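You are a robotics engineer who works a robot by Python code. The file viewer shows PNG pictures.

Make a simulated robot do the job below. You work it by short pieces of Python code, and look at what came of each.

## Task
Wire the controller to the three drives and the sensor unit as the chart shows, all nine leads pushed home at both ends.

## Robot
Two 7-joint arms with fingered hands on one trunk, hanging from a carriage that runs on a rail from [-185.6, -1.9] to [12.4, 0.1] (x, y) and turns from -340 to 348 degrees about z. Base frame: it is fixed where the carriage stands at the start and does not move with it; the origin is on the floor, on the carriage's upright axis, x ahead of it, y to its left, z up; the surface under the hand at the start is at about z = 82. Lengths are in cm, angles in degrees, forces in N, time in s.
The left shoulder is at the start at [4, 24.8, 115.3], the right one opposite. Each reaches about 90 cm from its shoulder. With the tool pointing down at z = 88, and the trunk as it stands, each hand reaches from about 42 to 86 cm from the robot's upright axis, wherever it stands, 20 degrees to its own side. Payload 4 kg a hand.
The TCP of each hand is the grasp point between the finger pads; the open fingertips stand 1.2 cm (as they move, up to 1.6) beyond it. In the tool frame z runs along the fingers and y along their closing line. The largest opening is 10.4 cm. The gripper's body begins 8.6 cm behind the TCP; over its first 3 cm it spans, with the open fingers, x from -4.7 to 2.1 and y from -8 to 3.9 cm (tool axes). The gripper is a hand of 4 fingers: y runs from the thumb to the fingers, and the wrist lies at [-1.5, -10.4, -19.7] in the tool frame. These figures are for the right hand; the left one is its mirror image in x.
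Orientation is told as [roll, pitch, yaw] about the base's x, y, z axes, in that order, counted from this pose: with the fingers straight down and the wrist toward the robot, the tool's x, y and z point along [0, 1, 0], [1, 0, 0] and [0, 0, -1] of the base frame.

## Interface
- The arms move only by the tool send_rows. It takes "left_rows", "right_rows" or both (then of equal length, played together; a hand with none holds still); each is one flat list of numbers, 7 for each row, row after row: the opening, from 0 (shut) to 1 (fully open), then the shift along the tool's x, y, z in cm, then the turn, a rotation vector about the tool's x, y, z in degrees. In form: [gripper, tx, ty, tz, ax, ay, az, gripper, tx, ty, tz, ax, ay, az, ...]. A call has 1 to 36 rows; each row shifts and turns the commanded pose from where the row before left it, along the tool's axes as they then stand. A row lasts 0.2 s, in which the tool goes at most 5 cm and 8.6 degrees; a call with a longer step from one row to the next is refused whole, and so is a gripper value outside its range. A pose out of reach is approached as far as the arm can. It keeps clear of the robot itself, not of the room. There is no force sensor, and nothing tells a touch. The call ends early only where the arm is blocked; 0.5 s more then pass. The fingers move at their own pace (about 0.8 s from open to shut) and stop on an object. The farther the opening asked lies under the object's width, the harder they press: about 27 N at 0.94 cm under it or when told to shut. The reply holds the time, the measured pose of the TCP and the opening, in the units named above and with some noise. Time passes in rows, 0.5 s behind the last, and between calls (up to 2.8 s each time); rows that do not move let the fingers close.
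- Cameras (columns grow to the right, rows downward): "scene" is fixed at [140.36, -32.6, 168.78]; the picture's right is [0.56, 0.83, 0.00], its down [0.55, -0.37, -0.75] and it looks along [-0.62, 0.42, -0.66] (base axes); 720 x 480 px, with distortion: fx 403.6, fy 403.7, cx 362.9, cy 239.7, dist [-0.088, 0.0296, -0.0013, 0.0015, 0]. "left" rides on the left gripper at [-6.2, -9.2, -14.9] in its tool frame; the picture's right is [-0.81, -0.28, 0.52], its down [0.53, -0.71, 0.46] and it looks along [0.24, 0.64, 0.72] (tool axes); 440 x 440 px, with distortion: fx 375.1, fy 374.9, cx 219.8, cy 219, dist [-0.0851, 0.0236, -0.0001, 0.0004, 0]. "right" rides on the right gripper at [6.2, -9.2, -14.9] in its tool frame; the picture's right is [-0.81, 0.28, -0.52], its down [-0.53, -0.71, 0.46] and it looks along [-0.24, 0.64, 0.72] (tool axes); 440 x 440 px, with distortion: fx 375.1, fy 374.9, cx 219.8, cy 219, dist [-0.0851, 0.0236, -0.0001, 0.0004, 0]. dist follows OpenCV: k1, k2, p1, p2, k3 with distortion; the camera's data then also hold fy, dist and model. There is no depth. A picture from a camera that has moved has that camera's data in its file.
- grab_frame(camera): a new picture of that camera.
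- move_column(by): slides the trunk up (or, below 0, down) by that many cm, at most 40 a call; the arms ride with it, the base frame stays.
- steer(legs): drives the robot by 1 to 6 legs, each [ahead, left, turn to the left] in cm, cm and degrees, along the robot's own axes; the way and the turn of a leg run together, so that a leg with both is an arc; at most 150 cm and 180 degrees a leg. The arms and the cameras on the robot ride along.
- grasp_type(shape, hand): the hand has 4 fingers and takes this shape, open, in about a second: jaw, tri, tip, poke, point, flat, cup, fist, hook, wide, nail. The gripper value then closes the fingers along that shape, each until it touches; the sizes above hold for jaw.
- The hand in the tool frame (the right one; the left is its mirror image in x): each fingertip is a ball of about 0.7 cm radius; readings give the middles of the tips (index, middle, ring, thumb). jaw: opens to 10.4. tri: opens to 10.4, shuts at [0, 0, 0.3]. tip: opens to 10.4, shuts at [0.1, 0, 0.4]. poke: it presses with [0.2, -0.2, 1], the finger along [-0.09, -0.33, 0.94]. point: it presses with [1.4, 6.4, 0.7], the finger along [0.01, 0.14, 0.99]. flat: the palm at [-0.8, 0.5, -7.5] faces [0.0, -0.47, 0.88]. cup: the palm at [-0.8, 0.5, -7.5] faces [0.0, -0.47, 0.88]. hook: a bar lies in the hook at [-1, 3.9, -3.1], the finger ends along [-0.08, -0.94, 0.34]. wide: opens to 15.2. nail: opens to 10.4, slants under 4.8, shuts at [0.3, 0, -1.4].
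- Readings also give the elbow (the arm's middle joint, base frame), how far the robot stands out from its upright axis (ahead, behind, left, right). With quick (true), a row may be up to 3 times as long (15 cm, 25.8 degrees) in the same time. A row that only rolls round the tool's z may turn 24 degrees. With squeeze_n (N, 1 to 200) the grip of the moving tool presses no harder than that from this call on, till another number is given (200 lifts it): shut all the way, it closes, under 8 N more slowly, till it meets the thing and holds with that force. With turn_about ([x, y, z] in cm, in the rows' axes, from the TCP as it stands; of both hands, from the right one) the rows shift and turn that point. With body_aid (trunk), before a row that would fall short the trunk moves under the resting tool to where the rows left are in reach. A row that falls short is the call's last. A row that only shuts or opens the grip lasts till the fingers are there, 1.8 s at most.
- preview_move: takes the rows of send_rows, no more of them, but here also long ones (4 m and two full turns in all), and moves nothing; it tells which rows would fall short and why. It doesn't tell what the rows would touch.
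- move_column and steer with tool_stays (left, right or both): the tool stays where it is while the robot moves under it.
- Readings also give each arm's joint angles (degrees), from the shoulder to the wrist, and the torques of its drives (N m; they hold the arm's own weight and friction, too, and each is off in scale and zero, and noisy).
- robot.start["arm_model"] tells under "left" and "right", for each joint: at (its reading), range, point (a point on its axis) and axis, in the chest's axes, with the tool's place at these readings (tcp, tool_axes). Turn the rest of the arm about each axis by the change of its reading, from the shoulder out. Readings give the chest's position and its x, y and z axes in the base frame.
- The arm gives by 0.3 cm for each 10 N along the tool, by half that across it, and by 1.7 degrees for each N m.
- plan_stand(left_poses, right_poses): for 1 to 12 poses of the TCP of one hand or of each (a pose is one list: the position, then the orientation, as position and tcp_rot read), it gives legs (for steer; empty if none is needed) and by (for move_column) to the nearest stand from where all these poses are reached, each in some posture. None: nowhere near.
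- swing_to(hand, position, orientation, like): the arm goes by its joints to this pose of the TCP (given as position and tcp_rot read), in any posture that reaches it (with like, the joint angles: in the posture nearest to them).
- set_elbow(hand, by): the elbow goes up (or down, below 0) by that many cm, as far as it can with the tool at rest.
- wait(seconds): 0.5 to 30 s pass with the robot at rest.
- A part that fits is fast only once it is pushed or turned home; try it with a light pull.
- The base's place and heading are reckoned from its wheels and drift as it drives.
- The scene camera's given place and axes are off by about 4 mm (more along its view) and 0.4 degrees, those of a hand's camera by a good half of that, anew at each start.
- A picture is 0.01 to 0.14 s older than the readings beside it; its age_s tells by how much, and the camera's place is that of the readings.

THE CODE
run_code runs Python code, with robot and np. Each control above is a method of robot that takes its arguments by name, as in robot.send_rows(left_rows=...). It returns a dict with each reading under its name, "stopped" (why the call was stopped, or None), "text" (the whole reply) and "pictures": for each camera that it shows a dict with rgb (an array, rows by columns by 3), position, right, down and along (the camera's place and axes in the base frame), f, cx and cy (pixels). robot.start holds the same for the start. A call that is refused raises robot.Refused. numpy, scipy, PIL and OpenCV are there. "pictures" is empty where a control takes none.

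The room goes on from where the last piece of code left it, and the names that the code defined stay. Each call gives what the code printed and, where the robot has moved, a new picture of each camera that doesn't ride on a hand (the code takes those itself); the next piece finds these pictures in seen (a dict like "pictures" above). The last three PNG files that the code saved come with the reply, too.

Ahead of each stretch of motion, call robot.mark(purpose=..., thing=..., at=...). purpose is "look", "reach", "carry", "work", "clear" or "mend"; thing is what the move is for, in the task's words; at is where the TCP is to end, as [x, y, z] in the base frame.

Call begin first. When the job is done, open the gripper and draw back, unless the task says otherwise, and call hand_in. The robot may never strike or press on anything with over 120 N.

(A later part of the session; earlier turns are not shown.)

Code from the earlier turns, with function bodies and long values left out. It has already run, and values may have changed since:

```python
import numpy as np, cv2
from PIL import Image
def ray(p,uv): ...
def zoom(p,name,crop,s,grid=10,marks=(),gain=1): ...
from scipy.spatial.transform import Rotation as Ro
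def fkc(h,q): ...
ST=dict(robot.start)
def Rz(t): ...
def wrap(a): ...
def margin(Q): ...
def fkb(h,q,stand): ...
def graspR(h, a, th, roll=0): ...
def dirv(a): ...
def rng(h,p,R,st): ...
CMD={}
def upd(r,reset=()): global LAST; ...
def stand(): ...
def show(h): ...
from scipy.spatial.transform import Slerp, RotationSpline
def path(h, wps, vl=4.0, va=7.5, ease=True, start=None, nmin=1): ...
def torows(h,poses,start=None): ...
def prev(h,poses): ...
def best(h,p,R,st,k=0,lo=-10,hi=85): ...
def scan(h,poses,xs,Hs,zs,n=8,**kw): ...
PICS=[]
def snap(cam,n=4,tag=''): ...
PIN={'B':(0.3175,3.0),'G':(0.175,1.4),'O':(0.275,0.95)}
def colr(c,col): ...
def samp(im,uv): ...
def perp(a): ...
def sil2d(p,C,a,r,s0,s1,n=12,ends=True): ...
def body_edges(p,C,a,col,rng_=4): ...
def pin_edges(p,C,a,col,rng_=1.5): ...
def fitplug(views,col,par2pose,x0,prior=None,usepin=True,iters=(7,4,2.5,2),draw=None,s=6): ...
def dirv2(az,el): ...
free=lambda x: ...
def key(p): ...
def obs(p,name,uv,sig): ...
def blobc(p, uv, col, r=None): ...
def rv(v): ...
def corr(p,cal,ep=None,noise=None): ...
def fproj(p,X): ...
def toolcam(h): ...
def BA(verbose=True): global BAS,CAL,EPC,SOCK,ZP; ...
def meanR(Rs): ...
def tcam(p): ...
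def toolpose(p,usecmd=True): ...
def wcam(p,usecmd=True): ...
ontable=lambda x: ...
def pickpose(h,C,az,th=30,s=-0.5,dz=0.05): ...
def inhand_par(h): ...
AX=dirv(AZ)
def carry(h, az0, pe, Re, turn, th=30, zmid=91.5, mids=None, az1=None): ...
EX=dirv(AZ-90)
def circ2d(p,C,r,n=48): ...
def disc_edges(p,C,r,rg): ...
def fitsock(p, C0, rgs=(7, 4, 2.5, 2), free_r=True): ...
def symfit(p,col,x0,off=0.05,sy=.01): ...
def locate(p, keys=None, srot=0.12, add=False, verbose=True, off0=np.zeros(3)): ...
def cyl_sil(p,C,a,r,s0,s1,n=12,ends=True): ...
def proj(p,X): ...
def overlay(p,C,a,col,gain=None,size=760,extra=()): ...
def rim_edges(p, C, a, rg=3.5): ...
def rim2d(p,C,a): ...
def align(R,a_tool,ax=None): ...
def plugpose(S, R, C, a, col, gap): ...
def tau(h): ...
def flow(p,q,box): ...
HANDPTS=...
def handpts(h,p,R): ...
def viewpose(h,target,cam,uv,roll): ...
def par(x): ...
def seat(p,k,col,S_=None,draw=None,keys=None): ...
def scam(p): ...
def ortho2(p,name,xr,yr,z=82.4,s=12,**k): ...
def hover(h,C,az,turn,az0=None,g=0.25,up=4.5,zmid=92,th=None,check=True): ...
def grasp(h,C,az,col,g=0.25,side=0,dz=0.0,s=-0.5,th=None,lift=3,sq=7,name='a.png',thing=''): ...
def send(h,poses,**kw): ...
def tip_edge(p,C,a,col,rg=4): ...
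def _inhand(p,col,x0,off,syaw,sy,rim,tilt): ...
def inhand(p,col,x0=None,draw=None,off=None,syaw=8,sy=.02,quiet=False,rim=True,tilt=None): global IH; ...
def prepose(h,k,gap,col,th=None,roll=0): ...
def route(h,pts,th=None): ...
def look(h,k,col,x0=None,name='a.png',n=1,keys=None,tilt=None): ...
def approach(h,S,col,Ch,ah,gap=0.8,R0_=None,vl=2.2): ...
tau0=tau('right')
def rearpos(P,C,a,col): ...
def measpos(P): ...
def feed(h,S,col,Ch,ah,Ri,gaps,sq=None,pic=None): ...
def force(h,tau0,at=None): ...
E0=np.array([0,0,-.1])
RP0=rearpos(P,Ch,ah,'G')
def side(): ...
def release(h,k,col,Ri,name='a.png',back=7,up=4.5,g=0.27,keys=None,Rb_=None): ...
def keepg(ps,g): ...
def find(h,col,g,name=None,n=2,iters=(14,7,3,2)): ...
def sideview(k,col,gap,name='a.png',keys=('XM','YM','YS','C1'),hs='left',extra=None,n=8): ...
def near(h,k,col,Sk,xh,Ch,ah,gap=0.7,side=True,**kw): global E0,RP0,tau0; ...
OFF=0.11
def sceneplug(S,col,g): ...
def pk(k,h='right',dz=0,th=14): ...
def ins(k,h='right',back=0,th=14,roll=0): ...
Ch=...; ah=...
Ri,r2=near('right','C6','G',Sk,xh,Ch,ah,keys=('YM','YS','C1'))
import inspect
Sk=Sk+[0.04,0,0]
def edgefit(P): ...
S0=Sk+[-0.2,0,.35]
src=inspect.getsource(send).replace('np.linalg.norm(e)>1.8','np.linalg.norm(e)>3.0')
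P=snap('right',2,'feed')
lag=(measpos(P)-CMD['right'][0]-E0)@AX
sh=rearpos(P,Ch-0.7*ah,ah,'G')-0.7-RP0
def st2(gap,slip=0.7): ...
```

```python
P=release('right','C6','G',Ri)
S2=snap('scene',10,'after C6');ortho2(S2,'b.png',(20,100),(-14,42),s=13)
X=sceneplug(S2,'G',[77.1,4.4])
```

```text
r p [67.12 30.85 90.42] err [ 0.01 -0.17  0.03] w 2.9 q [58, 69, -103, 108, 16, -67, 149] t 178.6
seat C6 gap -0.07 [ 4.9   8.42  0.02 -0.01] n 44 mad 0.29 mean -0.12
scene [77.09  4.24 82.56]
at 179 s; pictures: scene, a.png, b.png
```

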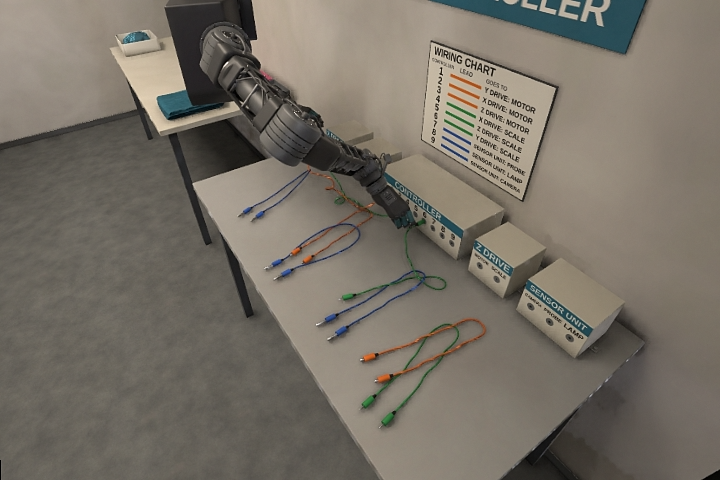

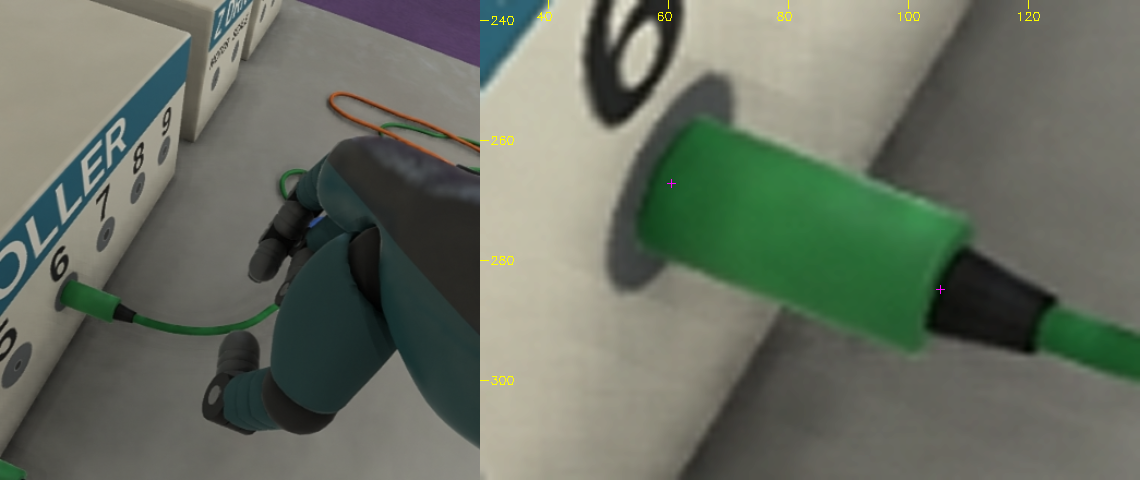

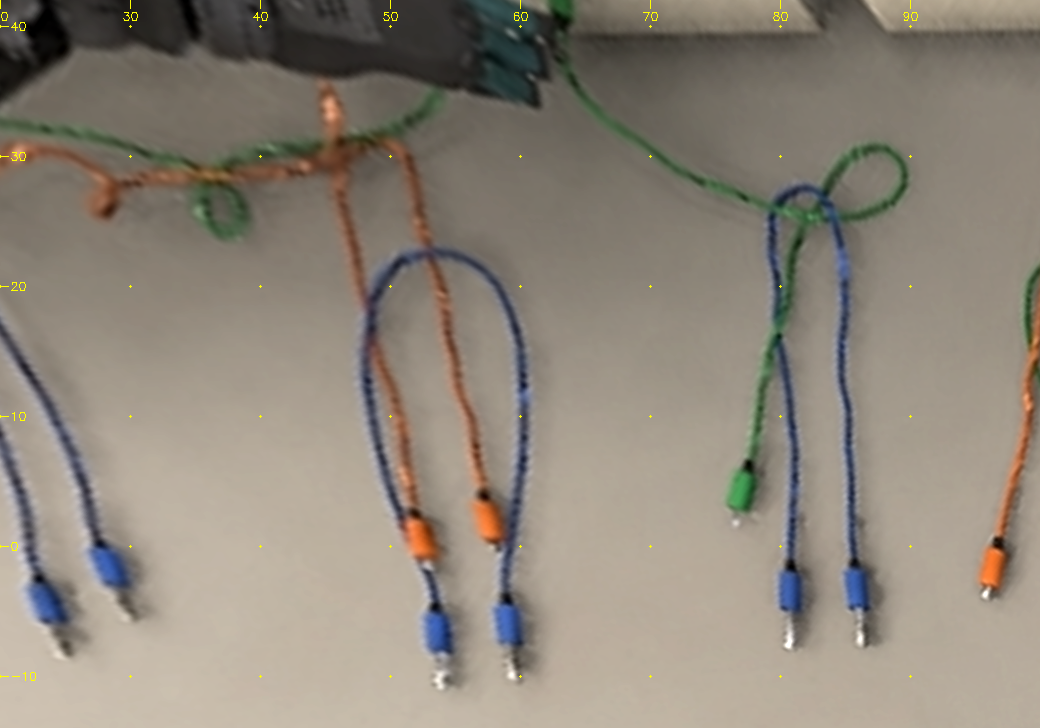

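```python
S2=snap('scene',24,'after C6');sc=scam(S2);c=proj(sc,np.array([82,23,82.3])).round().astype(int)
zoom(S2,'a.png',(c[0]-36,c[1]-24,c[0]+40,c[1]+26),14,gain=1.5)
for i,q in enumerate(PICS[88:]): print(88+i,q['cam'],q['tag'],end='; ')
```

```text
88 right feed; 89 right XM done; 90 scene ; 91 right over plug; 92 right lift; 93 right before C6; 94 right near C6; 95 left side C6; 96 right feed; 97 right feed; 98 right feed; 99 right C6 check; 100 scene C6 check; 101 left side C6; 102 right feed; 103 right feed; 104 right C6 half; 105 left side C6; 106 right feed; 107 right feed; 108 right feed; 109 right feed; 110 right feed; 111 right feed; 112 right C6 done; 113 scene after C6; 114 scene after C6;
at 179 s; pictures: a.png
```

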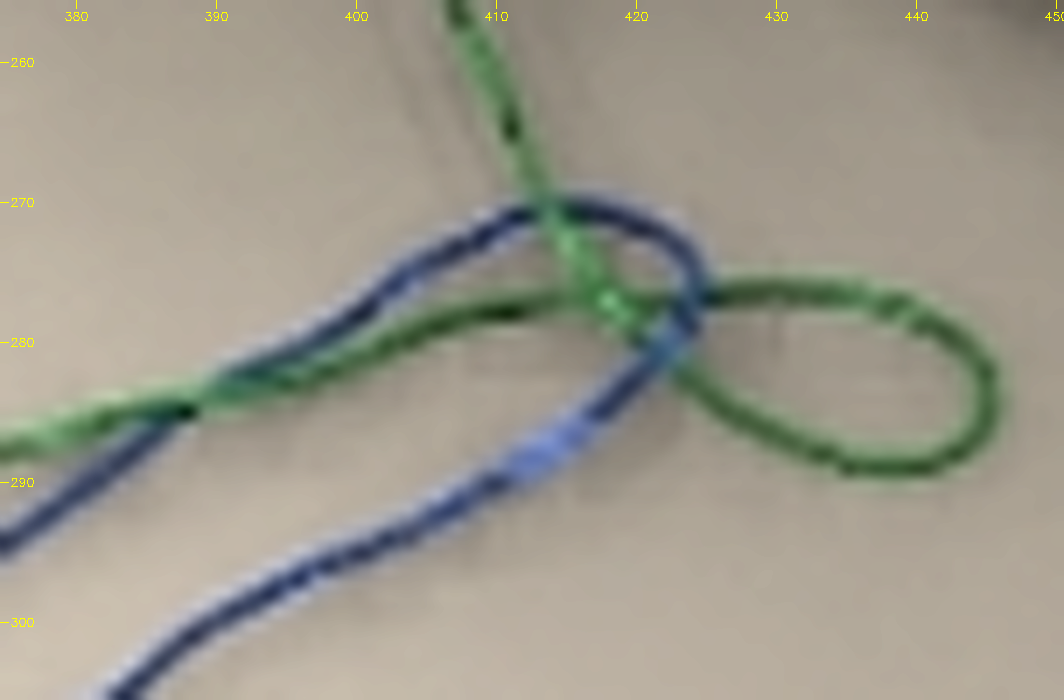

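```python
robot.mark(purpose='reach',thing='green lead 6, second plug',at=[77.1,4.2,81.2])
hover('right',X,-108,+1,up=3.0,zmid=93)
C_,az,n=find('right','G',[X[0],X[1],-108],'b.png')
```

```text
preview: 23 every row is in reach
r p [77.06  4.57 84.21] err [-0.08 -0.03  0.06] w 2.59 q [11, 65, -39, 49, -68, 87, 55] t 184.8
plug [  76.93    4.3  -105.26] n 43 mad 0.18 mean -0.13
at 185 s; pictures: scene, b.png
```

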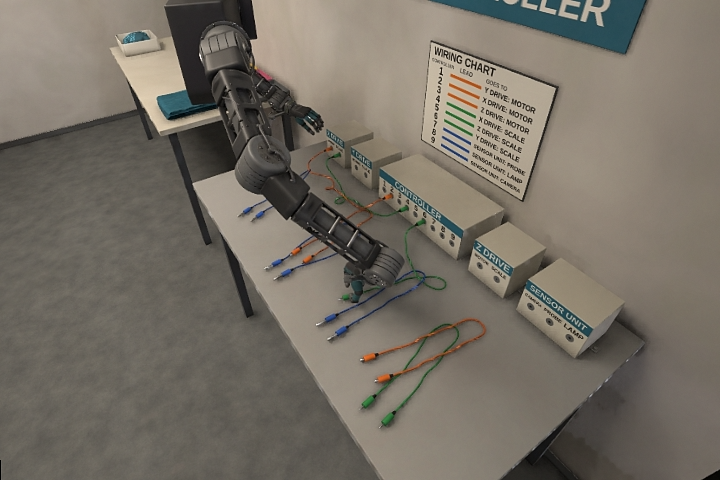

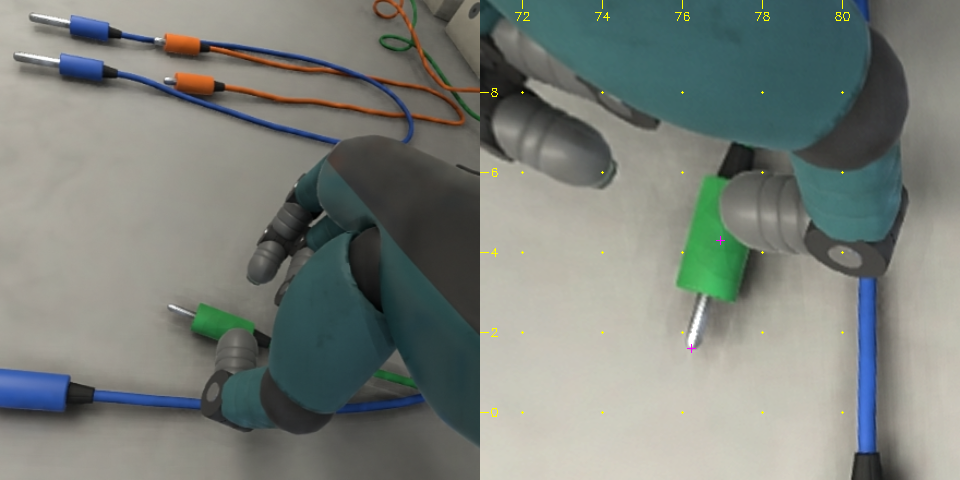

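```python
xh,Ch,ah=grasp('right',C_,az,'G',dz=-0.03,s=-.7,thing='green lead 6, second plug')
pe,Re=prepose('right','YS',5,'G',18)
ps=path('right',route('right',[((70,5,89.5),-135),((60,9,91),-175),((48,16,91),-215),((38,24,89),-250)])+[(pe,Re,None)]);prev('right',ps)
```

```text
r p [77.07  4.87 81.38] err [0.06 0.01 0.26] w 2.6 q [16, 59, -41, 39, -73, 88, 50] t 185.7
down [ 0.17  2.01 -1.42  0.28 -2.05 -1.57] [ 5.71 12.95  3.36 -0.33 -0.03 -0.65 -0.15]
r p [77.16  4.97 81.2 ] err [0.15 0.11 0.08] w 1.55 q [16, 59, -41, 40, -73, 87, 50] t 186.4
r p [77.04  4.74 83.96] err [ 0.03 -0.12 -0.16] w 0.8 q [12, 65, -40, 49, -70, 87, 54] t 187.9
inhand [ 0.81 -0.06 -0.83 12.45 -5.14 -0.02  1.37] face 5.5 sd 0.9 n 55 rim 0 tip 1 mad 0.10 alts [(np.float64(5.5), np.float64(0.52)), (np.float64(5.7), np.float64(0.62)), (np.float64(-2.9), np.float64(0.77))] pin [ 3.53 -0.31 -0.23] sep 2.56 d 0.37
preview: 23 every row is in reach
at 188 s; pictures: scene, a.png
```

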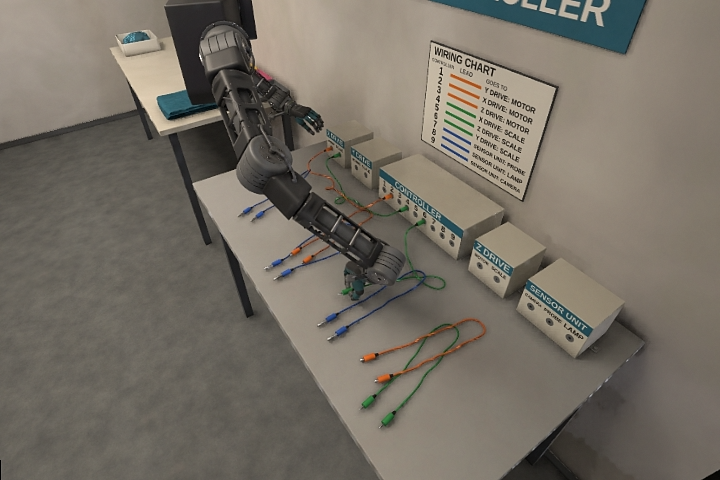

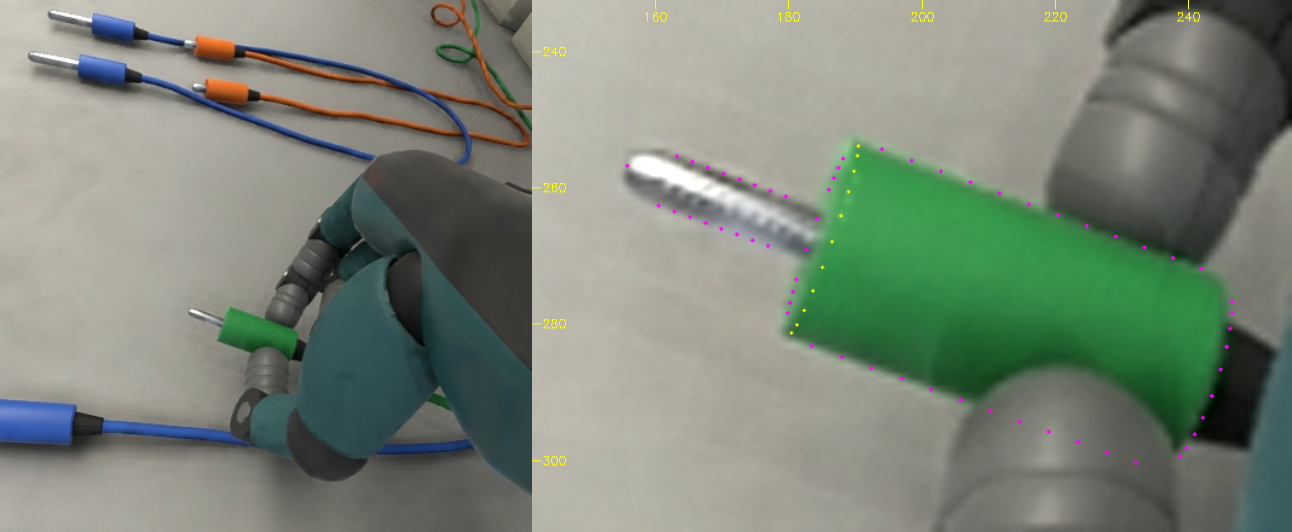

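```python
robot.mark(purpose='carry',thing='green lead 6, second plug to Y DRIVE SCALE',at=pe.tolist())
send('right',ps,squeeze_n=10)
(xh,Ch,ah),Sk=look('right','YS','G',xh,n=2);PL_=PICS[-1];print('err',measpos(PL_)-PL_['cmd'][0],PL_['tips'][[0,3]].ravel())
```

```text
r p [33.78 31.12 85.84] err [-0.1  -0.18 -0.03] w 0.78 q [-2, 15, -52, 105, 147, 99, -54] t 193.4
inhand [ 0.83 -0.08 -0.93  9.67 -6.51 -0.42  0.03] face 8.6 sd 0.4 n 50 rim 1 tip 0 mad 0.13 alts [(np.float64(8.6), np.float64(1.17)), (np.float64(8.9), np.float64(1.23)), (np.float64(9.2), np.float64(1.24))] pin [ 3.57 -0.39 -0.46] sep 2.27 d 0.39
locate {'YS': (1.104, 48), 'C1': (1.101, 48), 'C3': (1.096, 48)} off [ 0.03 -0.02  0.12] +- [0.02 0.04 0.05] rot [-0.   -0.03 -0.02] cost 0.5
YS [33.83 39.45 86.87]
err [-0.11 -0.17 -0.05] [ 0.44  1.   -1.38  0.33 -1.27 -1.43]
at 194 s; pictures: scene, a.png
```

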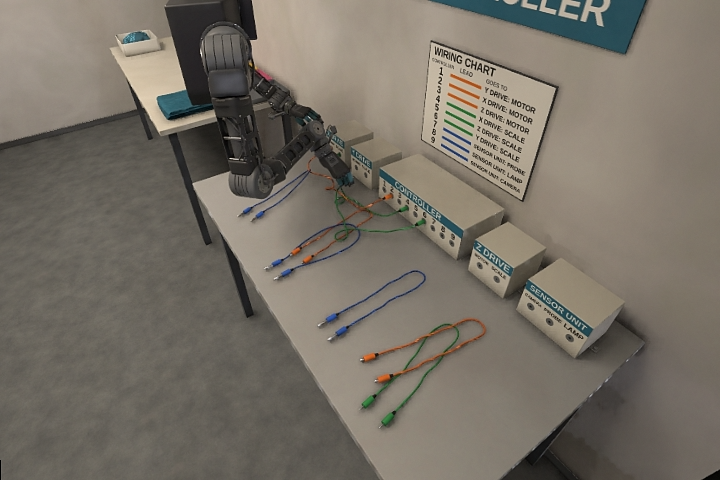

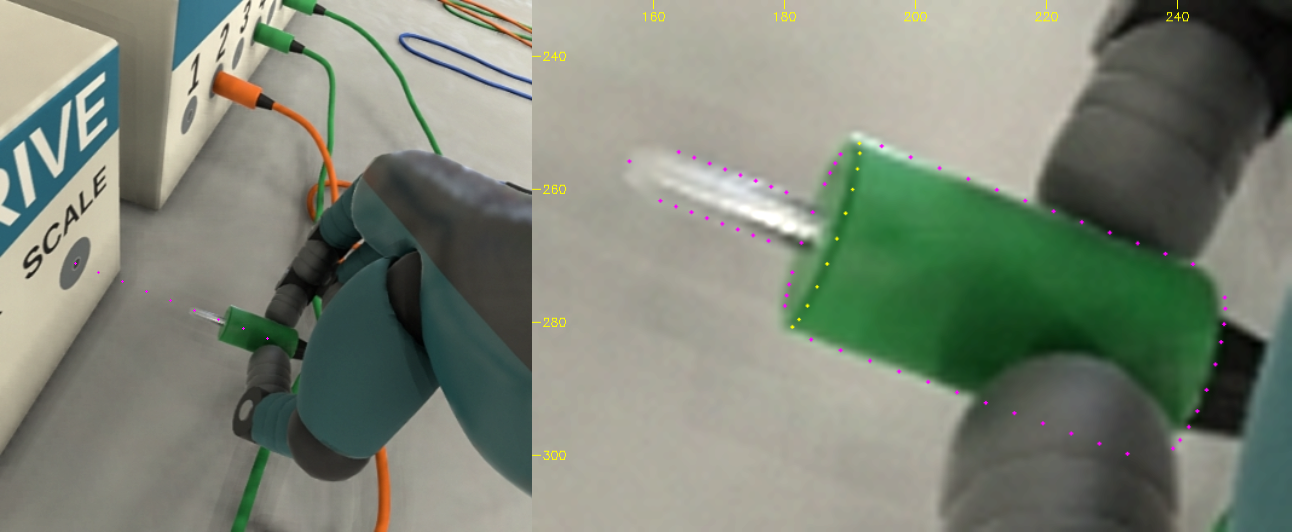

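```python
robot.mark(purpose='work',thing='green lead 6, plug into Y DRIVE SCALE',at=plugpose(Sk,CMD['right'][1],Ch,ah,'G',-1.4).tolist())
Ri,r2=near('right','YS','G',Sk,xh,Ch,ah,keys=('XM','YM','YS','C1'),side=True)
```

```text
r p [33.83 35.15 85.7 ] err [-0.05 -0.13 -0.11] w 0.7 q [3, 3, -45, 93, 147, 104, -61] t 195.4
inhand [ 0.87 -0.13 -1.    6.16 -9.36 -0.51  0.31] face 13.0 sd 0.4 n 51 rim 1 tip 1 mad 0.16 alts [(np.float64(13.0), np.float64(1.51)), (np.float64(6.9), np.float64(2.06)), (np.float64(8.4), np.float64(2.28))] pin [ 3.62 -0.59 -0.7 ] sep 2.33 d 0.29
err look [-0.11 -0.17 -0.05] near [-0.09 -0.12 -0.08] pin moved (base) [-0.19  0.02  0.24]
px per mm 0.69
at 195 s; pictures: scene, a.png
```

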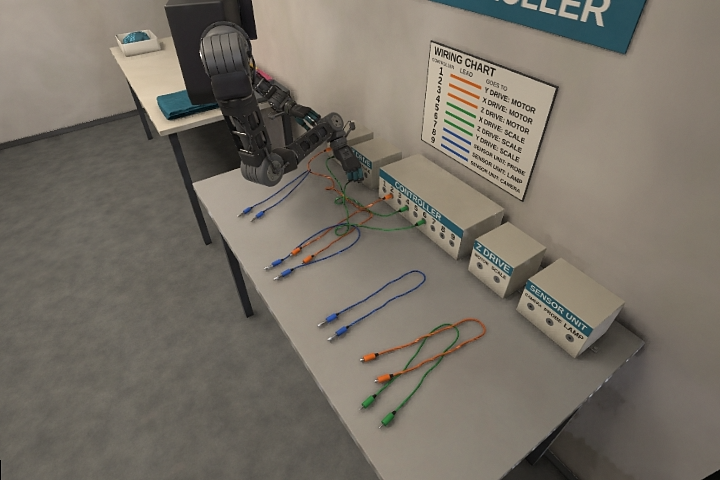

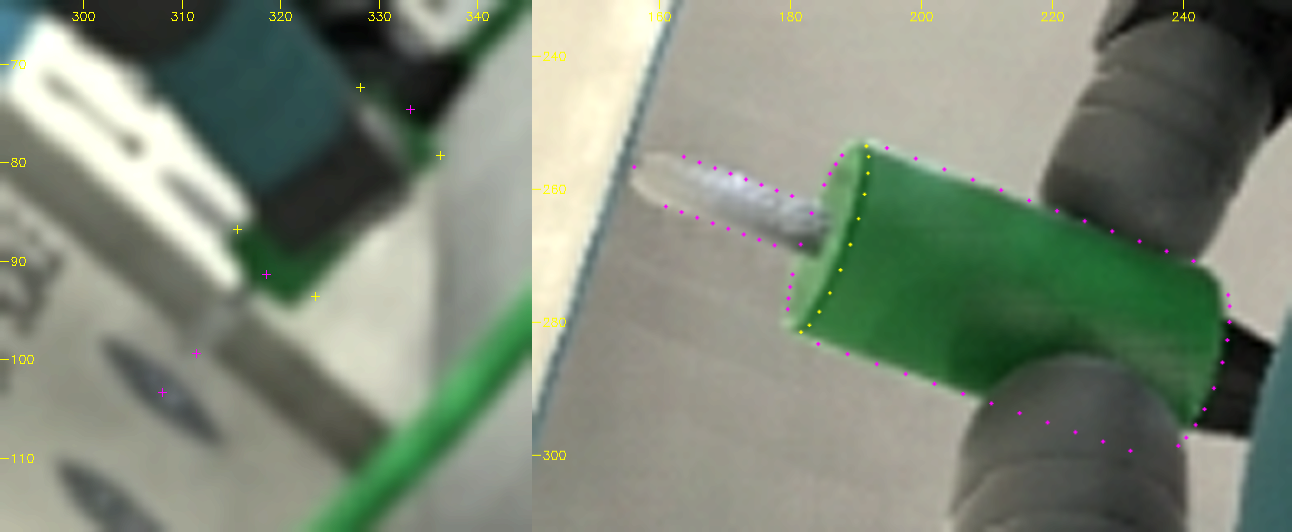

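```python
def blend(Ch,ah,r2,f):
    C=Ch+(r2[1]-Ch)*f;a=ah+(r2[2]-ah)*f;return C,a/np.linalg.norm(a)
Ch,ah=blend(Ch,ah,r2,.65);Ri=align(Ri,ah);RP0=rearpos(PICS[-2],Ch,ah,'G')
d,F=feed('right',Sk,'G',Ch,ah,Ri,(0.5,0.2,-0.15,-0.55),pic='b.png')
L=sideview('YS','G',-0.4,keys=('XM','YM','YS','C1'))
def tipmid(P):
    t,R=toolpose(P,False);return t+R@(P['tips'][[0,3]].mean(0)+[0,OFF,0])
Sm=Sk+measpos(PL_)-PL_['cmd'][0];print('tipmid-S',tipmid(PICS[-2])-Sm)
```

```text
r p [33.89 36.31 85.63] err [ 0.02 -0.15 -0.16] w 0.77 q [4, -2, -41, 89, 144, 105, -64] t 196.8
force [ 0.7 -2.7 -1.1] cmd depth 0.55 lag -0.08 shift -0.08 -> depth 0.39 of 1.40
px per mm 0.68
tipmid-S [ 0.07 -2.93  0.29]
at 197 s; pictures: scene, b.png, a.png
```

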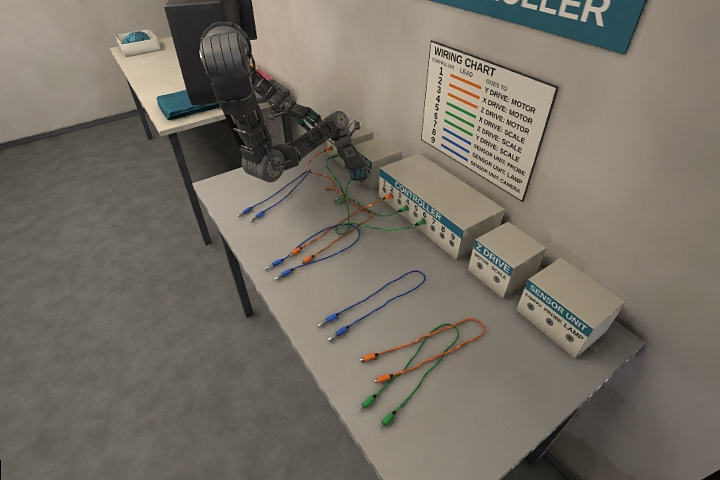

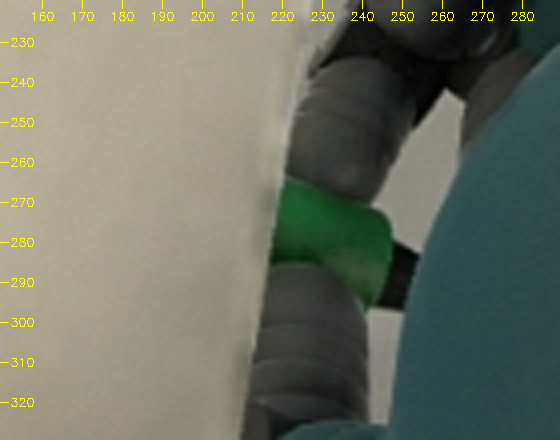

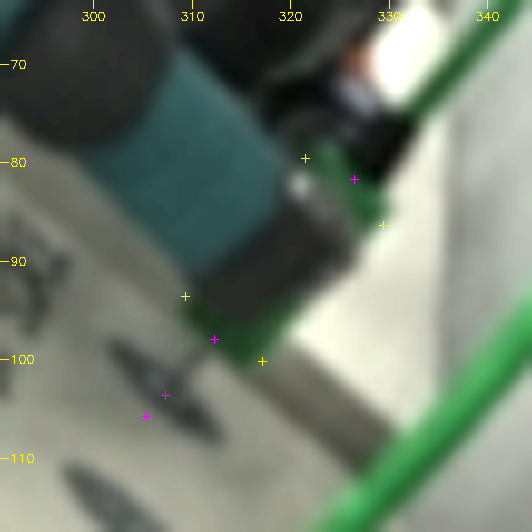

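```python
def Jw(h,q,st):
    p,R,P,A=fkc(h,q);Rb=Rz(st[2]);return np.cross(A,p-P)@Rb.T,A@Rb.T
for i in (55,75,86,97,102,107,110,len(PICS)-2):
    Q=PICS[i];Jv,Ja=Jw('right',Q['q'],Q['stand']);t,R=toolpose(Q,False);tq=Jv@np.array([0,-1.,0])/100
    o=''
    for w in ([1,1,1,1,0,0,0],[0,0,0,0,1,1,1]):
        dq=np.array(w)*tq*20*np.radians(0.2);o+=' %s %s |'%(np.round(dq@Jv,2),np.round(np.degrees(dq@Ja),1))
    print(i,t-Q['cmd'][0],np.round(Ro.from_matrix(R@Q['cmd'][1].T).as_rotvec(degrees=True),1),o)
```

```text
55 [ 0.13 -0.99 -0.41] [-0.4  0.2 -0.3]  [ 0.9  -4.   -2.43] [-3.2  0.4 -1.4] | [-0.01 -0.33 -0.09] [-0.9  0.1 -0.2] |
75 [ 0.15 -1.29 -0.42] [-0.5  0.2 -0.4]  [ 0.78 -3.77 -2.62] [-3.5  0.3 -1.2] | [ 0.04 -0.33 -0.08] [-0.8 -0.  -0.3] |
86 [-0.06 -1.19 -0.3 ] [-0.7 -0.1 -0.2]  [ 0.09 -2.88 -2.2 ] [-3.  -0.5  0.2] | [ 0.04 -0.33 -0.07] [-0.8 -0.  -0.4] |
97 [ 0.04 -1.65 -0.33] [-0.4 -0.1 -0.3]  [ 1.1  -3.58 -2.37] [-3.5 -0.5 -0.9] | [ 0.07 -0.29 -0.04] [-0.6 -0.1 -0.5] |
102 [ 0.14 -1.36 -0.31] [-0.4 -0.1 -0.4]  [ 1.1  -3.57 -2.37] [-3.5 -0.6 -0.9] | [ 0.07 -0.29 -0.04] [-0.6 -0.1 -0.5] |
107 [ 0.05 -1.53 -0.41] [-0.5 -0.  -0.5]  [ 1.09 -3.56 -2.37] [-3.5 -0.5 -0.9] | [ 0.06 -0.3  -0.04] [-0.6 -0.1 -0.5] |
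110 [ 0.22 -1.33 -0.42] [-0.5 -0.1 -0.4]  [ 1.1  -3.52 -2.38] [-3.5 -0.5 -0.9] | [ 0.06 -0.3  -0.04] [-0.6 -0.1 -0.5] |
120 [-0.05 -0.23 -0.07] [-0.  -0.2  0.1]  [ 0.06 -2.16 -1.93] [-2.8 -0.3  0. ] | [ 0.01 -0.35 -0.04] [-0.8  0.  -0.4] |
at 197 s; pictures: none, as the robot has not moved
```

```python
def repivot(Ch,ah,Ri,th,yaw,h='right'):
    Tm=np.array(ST[h+'_fingertips'])[[0,3]].mean(0);a2=inhand_par(h)([0,0,0,th,yaw])[1];R2=align(Ri,a2)
    return Tm+R2.T@Ri@(Ch-Tm),a2,R2
class Press:
    def __init__(s,h,col,Sk,Ch,ah,Ri,Pl,g0,zt=.47):
        s.h,s.col,s.Sk,s.Ch,s.ah,s.Ri,s.g,s.zt=h,col,Sk,Ch,ah,Ri,g0,zt;s.Sm=Sk+measpos(Pl)-Pl['cmd'][0];s.o=np.zeros(3);s.lag=0;s.slip=0;s.sx=1 if h=='right' else -1
    def lat(s,P):
        e=tipmid(P)-s.Sm;return np.array([e@EX,0,e[2]-s.zt])
    def go(s,g,do,n=3,sq=None,Rn=None,pic='a.png'):
        o=s.o+np.array(do);ps=[]
        Ch,ah,Ri=(s.Ch,s.ah,s.Ri) if Rn is None else Rn
        p0=plugpose(s.Sk+s.o,s.Ri,s.Ch,s.ah,s.col,s.g);p1=plugpose(s.Sk+o,Ri,Ch,ah,s.col,g);sl=Slerp([0,1],Ro.from_matrix([s.Ri,Ri]))
        for i in range(1,n+1): ps.append((p0+(p1-p0)*i/n,sl(i/n).as_matrix(),0))
        send(s.h,ps,**({'squeeze_n':sq} if sq else {}));s.o,s.g,s.Ch,s.ah,s.Ri=o,g,Ch,ah,Ri
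        F=force(s.h,tau0);P=snap(s.h,2,'feed');s.lag=(measpos(P)-CMD[s.h][0]-E0)@AX;sh=rearpos(P,s.Ch-s.slip*s.ah,s.ah,s.col)-s.slip-RP0
        if np.isfinite(sh): s.slip=-sh
        s.e=s.lat(P);s.d=-g+s.lag-s.slip;s.F=F@AX
        print('cmd %.2f lag %.2f sh %.2f -> depth %.2f of %.2f'%(-g,s.lag,sh,s.d,PIN[s.col][1]),'lateral',s.e,'sep %.2f'%(P['tips'][0,1]-P['tips'][3,1]))
        if pic: zoom(P,pic,(150,220,290,330),4,gain=1.6)
        return s.d
    def more(s,dg,dlag=None,**k):
        dlag=dg*.7 if dlag is None else dlag
        return s.go(s.g-dg,-s.e+dlag*np.array([-.1*s.sx,0,.28]),**k)
    def pull(s,by=.55,**k):
        g=-(s.d+s.slip-.15-by);return s.go(g,-s.e*.5+(s.lag-by*.6)*np.array([-.1*s.sx,0,.28]),n=2,**k)
PR=Press('right','G',Sk,Ch,ah,Ri,PL_,-0.55);print(PR.lat(PICS[-2]))
PR.go(-2.4,(-.2,0,.38),sq=200,Rn=repivot(Ch,ah,Ri,10.5,-4.5))
L=sideview('YS','G',-1.4,keys=('XM','YM','YS','C1'),name='b.png')
```

```text
[ 0.04  0.   -0.18]
r p [33.97 37.48 85.76] err [ 0.31 -0.92 -0.4 ] w 0.56 q [5, -1, -42, 89, 144, 101, -65] t 197.8
force [  2.2 -12.4  -4.1] cmd 2.40 lag -0.77 sh nan -> depth 1.63 of 1.40 lateral [ 0.12  0.   -0.07] sep 2.09
px per mm 0.68
at 198 s; pictures: scene, a.png, b.png
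```

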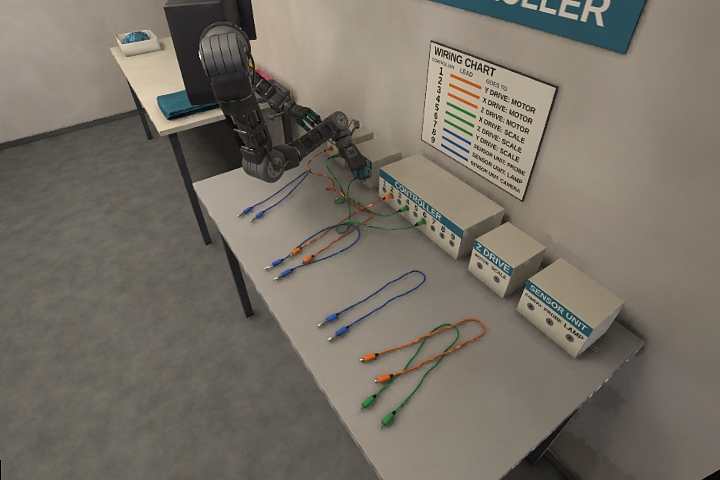

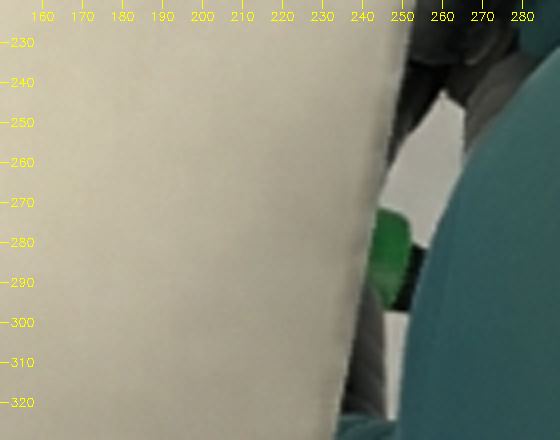

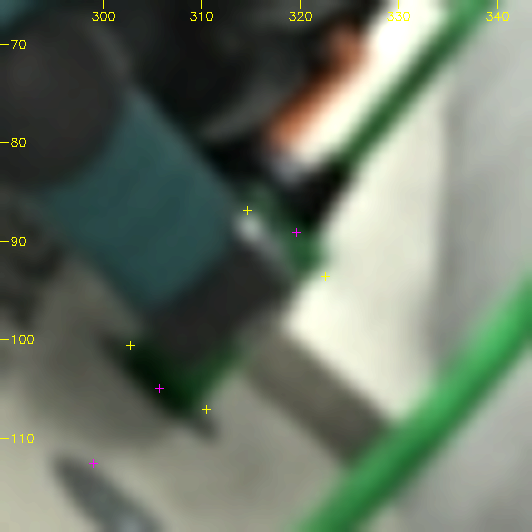

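```python
PR.slip=0.28;PR.more(0.45,0.4,n=1,pic=None)
PR.d=1.4;PR.slip=max(0.3,-PR.g+PR.lag-1.4);PR.pull()
L=sideview('YS','G',-1.4,keys=('XM','YM','YS','C1'),name='b.png')
```

```text
r p [33.71 37.64 85.75] err [ 0.21 -1.21 -0.6 ] w 0.53 q [5, -1, -42, 89, 144, 101, -65] t 198.2
force [  4.2 -16.4  -4.1] cmd 2.85 lag -1.12 sh nan -> depth 1.45 of 1.40 lateral [ 0.    0.   -0.07] sep 2.15
r p [33.74 37.43 85.88] err [ 0.08  0.41 -0.09] w 0.48 q [3, 0, -42, 91, 144, 101, -65] t 199.1
force [ 1.1  7.1 -3.3] cmd 1.03 lag 0.45 sh -0.12 -> depth 1.36 of 1.40 lateral [-0.04  0.    0.01] sep 2.09
px per mm 0.68
at 199 s; pictures: scene, a.png, b.png
```

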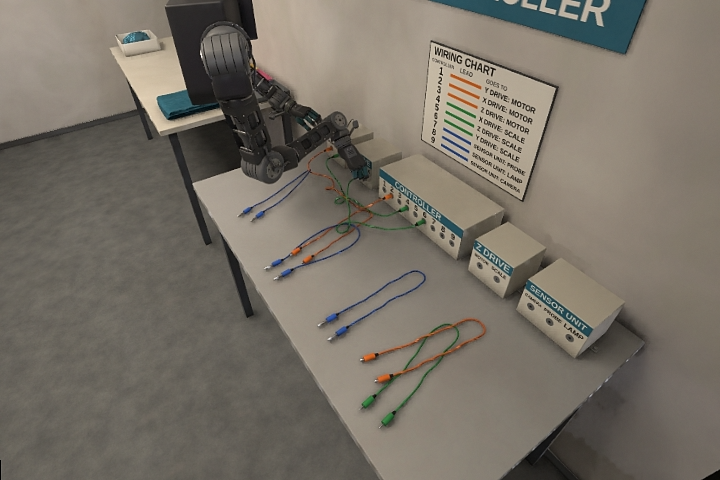

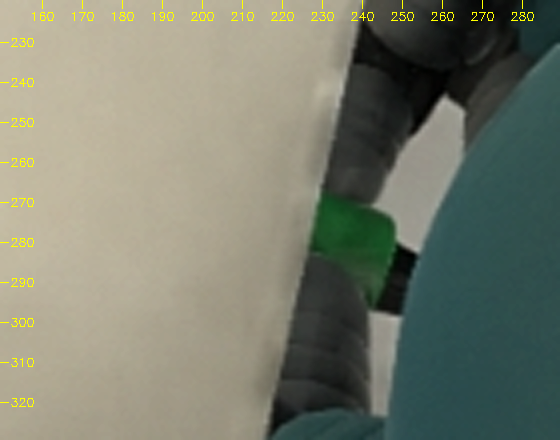

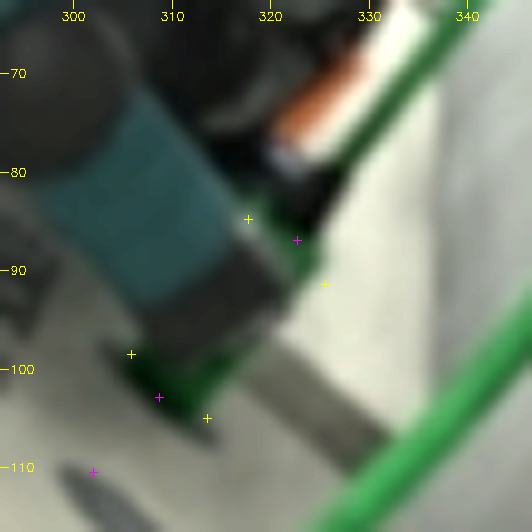

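```python
P=release('right','YS','G',PR.Ri)
S2=snap('scene',20,'after YS');ortho2(S2,'b.png',(-6,94),(-14,42),s=13)
```

```text
r p [33.79 30.34 90.53] err [ 0.13 -0.09  0.06] w 2.86 q [-9, 12, -47, 114, 139, 99, -62] t 201.2
seat YS gap -0.13 [ 4.18  9.2   0.04 -0.11] n 44 mad 0.36 mean -0.20
at 201 s; pictures: scene, a.png, b.png
```

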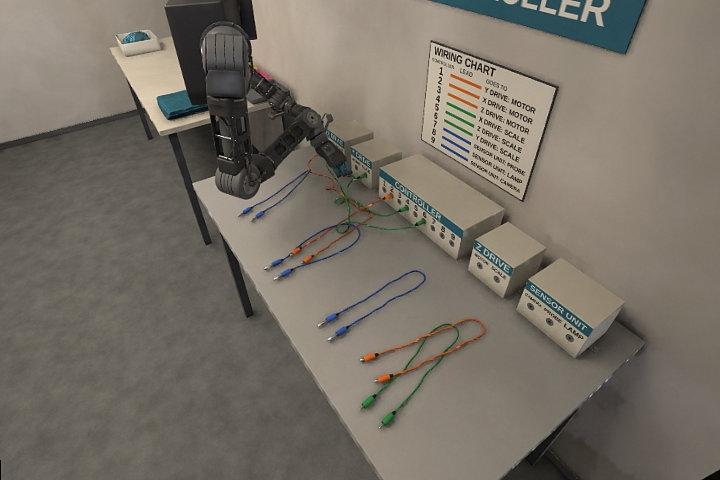

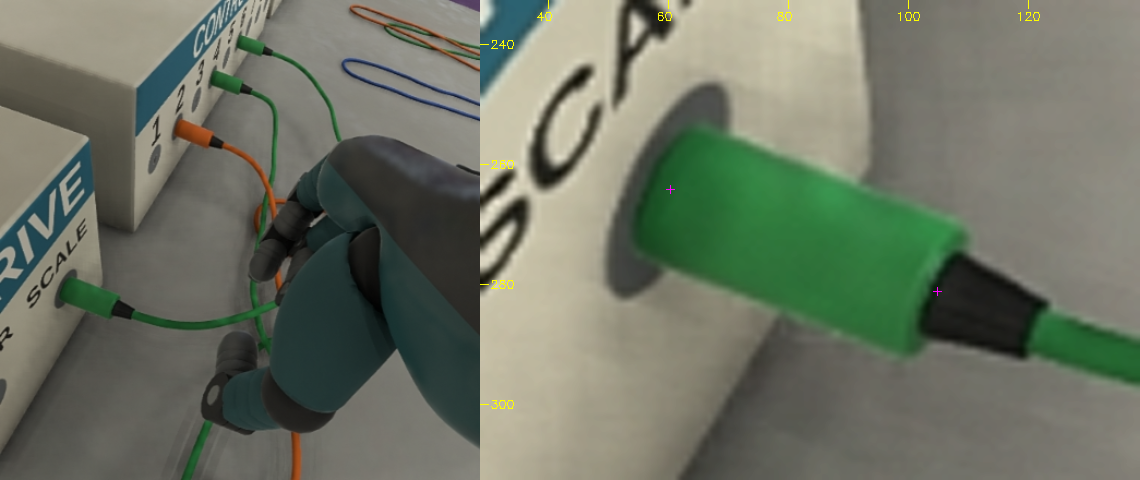

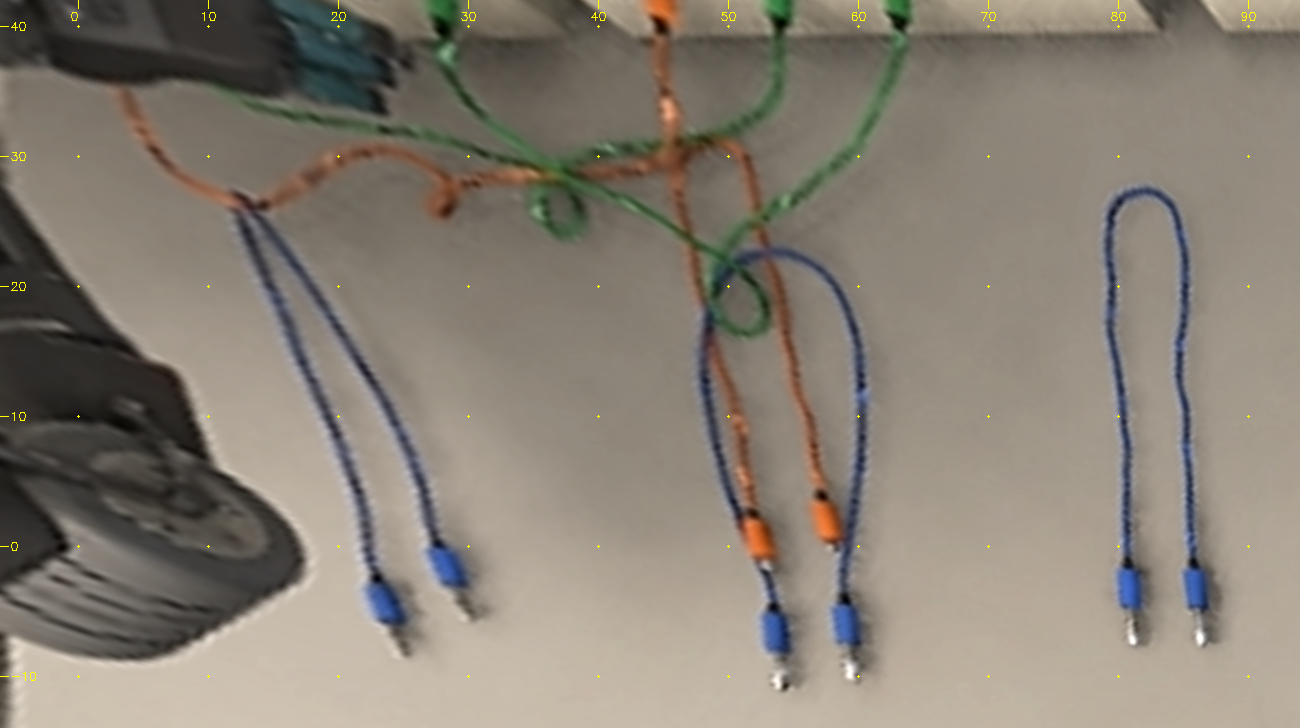

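```python
print(np.round(HANDPTS,1).tolist())
idx=[i for i,q in enumerate(PICS) if q['tag'] in('near YS','side YS','feed','YS done') and i>114];print([(i,PICS[i]['cam'],PICS[i]['tag']) for i in idx])
Lz=snap('left',10,'hand');Rz_=snap('right',3,'hand')
a=zoom(PICS[119],None,(270,20,370,120),7,grid=10,gain=1.8);b=zoom(PICS[118],None,(160,130,380,400),700/270,grid=20,gain=1.8)
Image.fromarray(np.hstack([a,b[:700]])).save('a.png')
Image.fromarray(np.hstack([cv2.resize(Lz['rgb'],(700,700)),zoom(Lz,None,(290,0,390,100),7,grid=10,gain=1.6)])).save('b.png')
```

```text
[[0.0, 3.0, 1.0], [0.0, -3.0, 1.0], [-2.8, 3.0, 0.5], [2.4, 5.0, -4.0], [-4.7, 5.0, -4.0], [2.4, -6.0, -4.0], [0.0, -8.0, -10.0], [2.1, 3.9, -10.0], [-4.7, 3.9, -10.0], [-4.7, -8.0, -10.0], [6.2, -9.2, -14.9], [7.5, -11.0, -17.0], [-1.5, -10.4, -19.7]]
[(118, 'right', 'near YS'), (119, 'left', 'side YS'), (120, 'right', 'feed'), (121, 'left', 'side YS'), (122, 'right', 'feed'), (123, 'left', 'side YS'), (124, 'right', 'feed'), (125, 'right', 'feed'), (126, 'left', 'side YS'), (127, 'right', 'YS done')]
at 201 s; pictures: a.png, b.png
```

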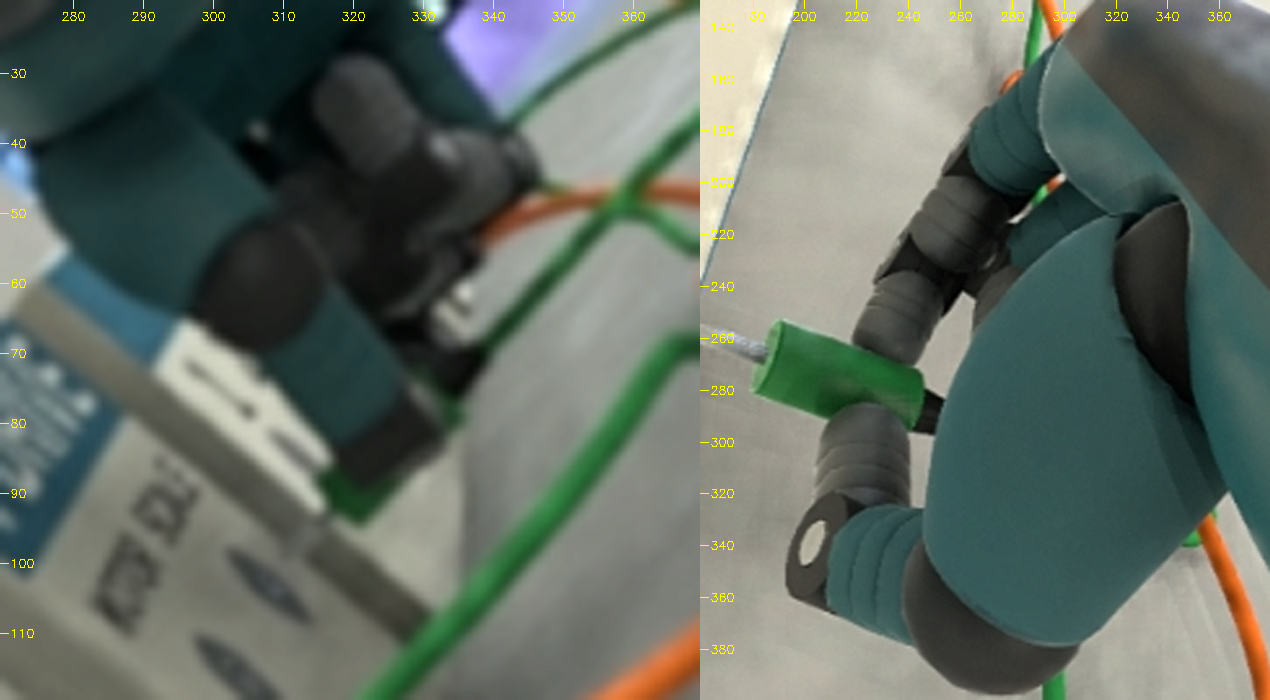

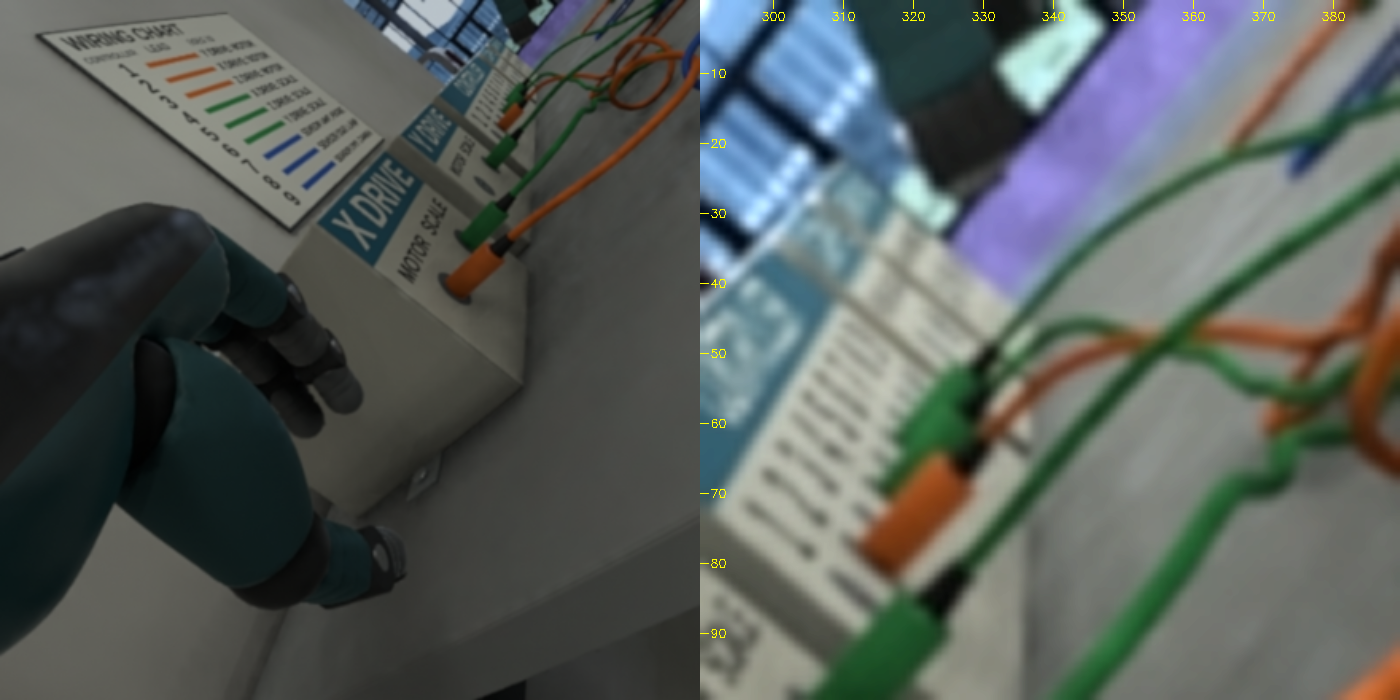

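```python
Pr,Pl2=PICS[118],PICS[119]
wr=wcam(Pr);wl=wcam(Pl2);Lloc=locate(Pl2,['XM','YM','YS','C1'],srot=.25,verbose=False);dl=Lloc[0]['YS']-Sk
wl=dict(wl);wl['position']=wl['position']-dl
def tri2(obsl):
    A=[];b=[]
    for w,uv in obsl:
        d=ray(w,np.array(uv,float));d/=np.linalg.norm(d);M=np.eye(3)-np.outer(d,d);A.append(M);b.append(M@w['position'])
    X=np.linalg.lstsq(np.vstack(A),np.concatenate(b),rcond=None)[0];return X,[np.round(fproj(w,X)[0]-uv,1) for w,uv in obsl]
t,R=toolpose(Pr,True)
for nm,a,b in [('IP front',(203.5,338.5),(318.3,86.8)),('plug front',(186,266),(318,91))]:
    X,e=tri2([(wr,a),(wl,b)]);print(nm,X-Sk,'tool',R.T@(X-t),e)
print(Pr['tips'],np.linalg.norm(wr['position']-wl['position']),wr['position'],wl['position'])
q=tcam(Pr)
for nm,uv in [('thumb IP front',(203.5,338.5)),('thumb IP outer',(194,358)),('index DIP front',(234,228)),('index PIP front',(259,189))]:
    d=ray(q,np.array(uv,float))
    print(nm,[np.round(q['position']+d*(x-q['position'][0])/d[0],2).tolist() for x in (1.0,1.3,1.6)])
```

```text
IP front [-3.3  -3.31  0.81] tool [ 0.81 -3.41 -1.78] [array([-2.9,  0.1]), array([ 0.3, -0.9])]
plug front [ 0.01 -2.11  0.07] tool [ 2.2  -0.24 -0.77] [array([0.1, 0. ]), array([-0.,  0.])]
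[[ 0.37  1.02 -1.27]
 [-0.91 -0.28 -5.54]
 [-2.52 -0.41 -6.41]
 [ 0.21 -1.31 -1.45]] 46.7989488143934 [ 24.95  39.82 101.37] [-19.09  26.52  92.8 ]
thumb IP front [[1.0, -3.67, -2.49], [1.3, -3.99, -3.2], [1.6, -4.31, -3.92]]
thumb IP outer [[1.0, -4.39, -2.23], [1.3, -4.67, -2.95], [1.6, -4.95, -3.68]]
index DIP front [[1.0, 2.38, -1.77], [1.3, 1.71, -2.52], [1.6, 1.04, -3.27]]
index PIP front [[1.0, 4.12, -3.21], [1.3, 3.35, -3.88], [1.6, 2.58, -4.55]]
at 201 s; pictures: none, as the robot has not moved
```

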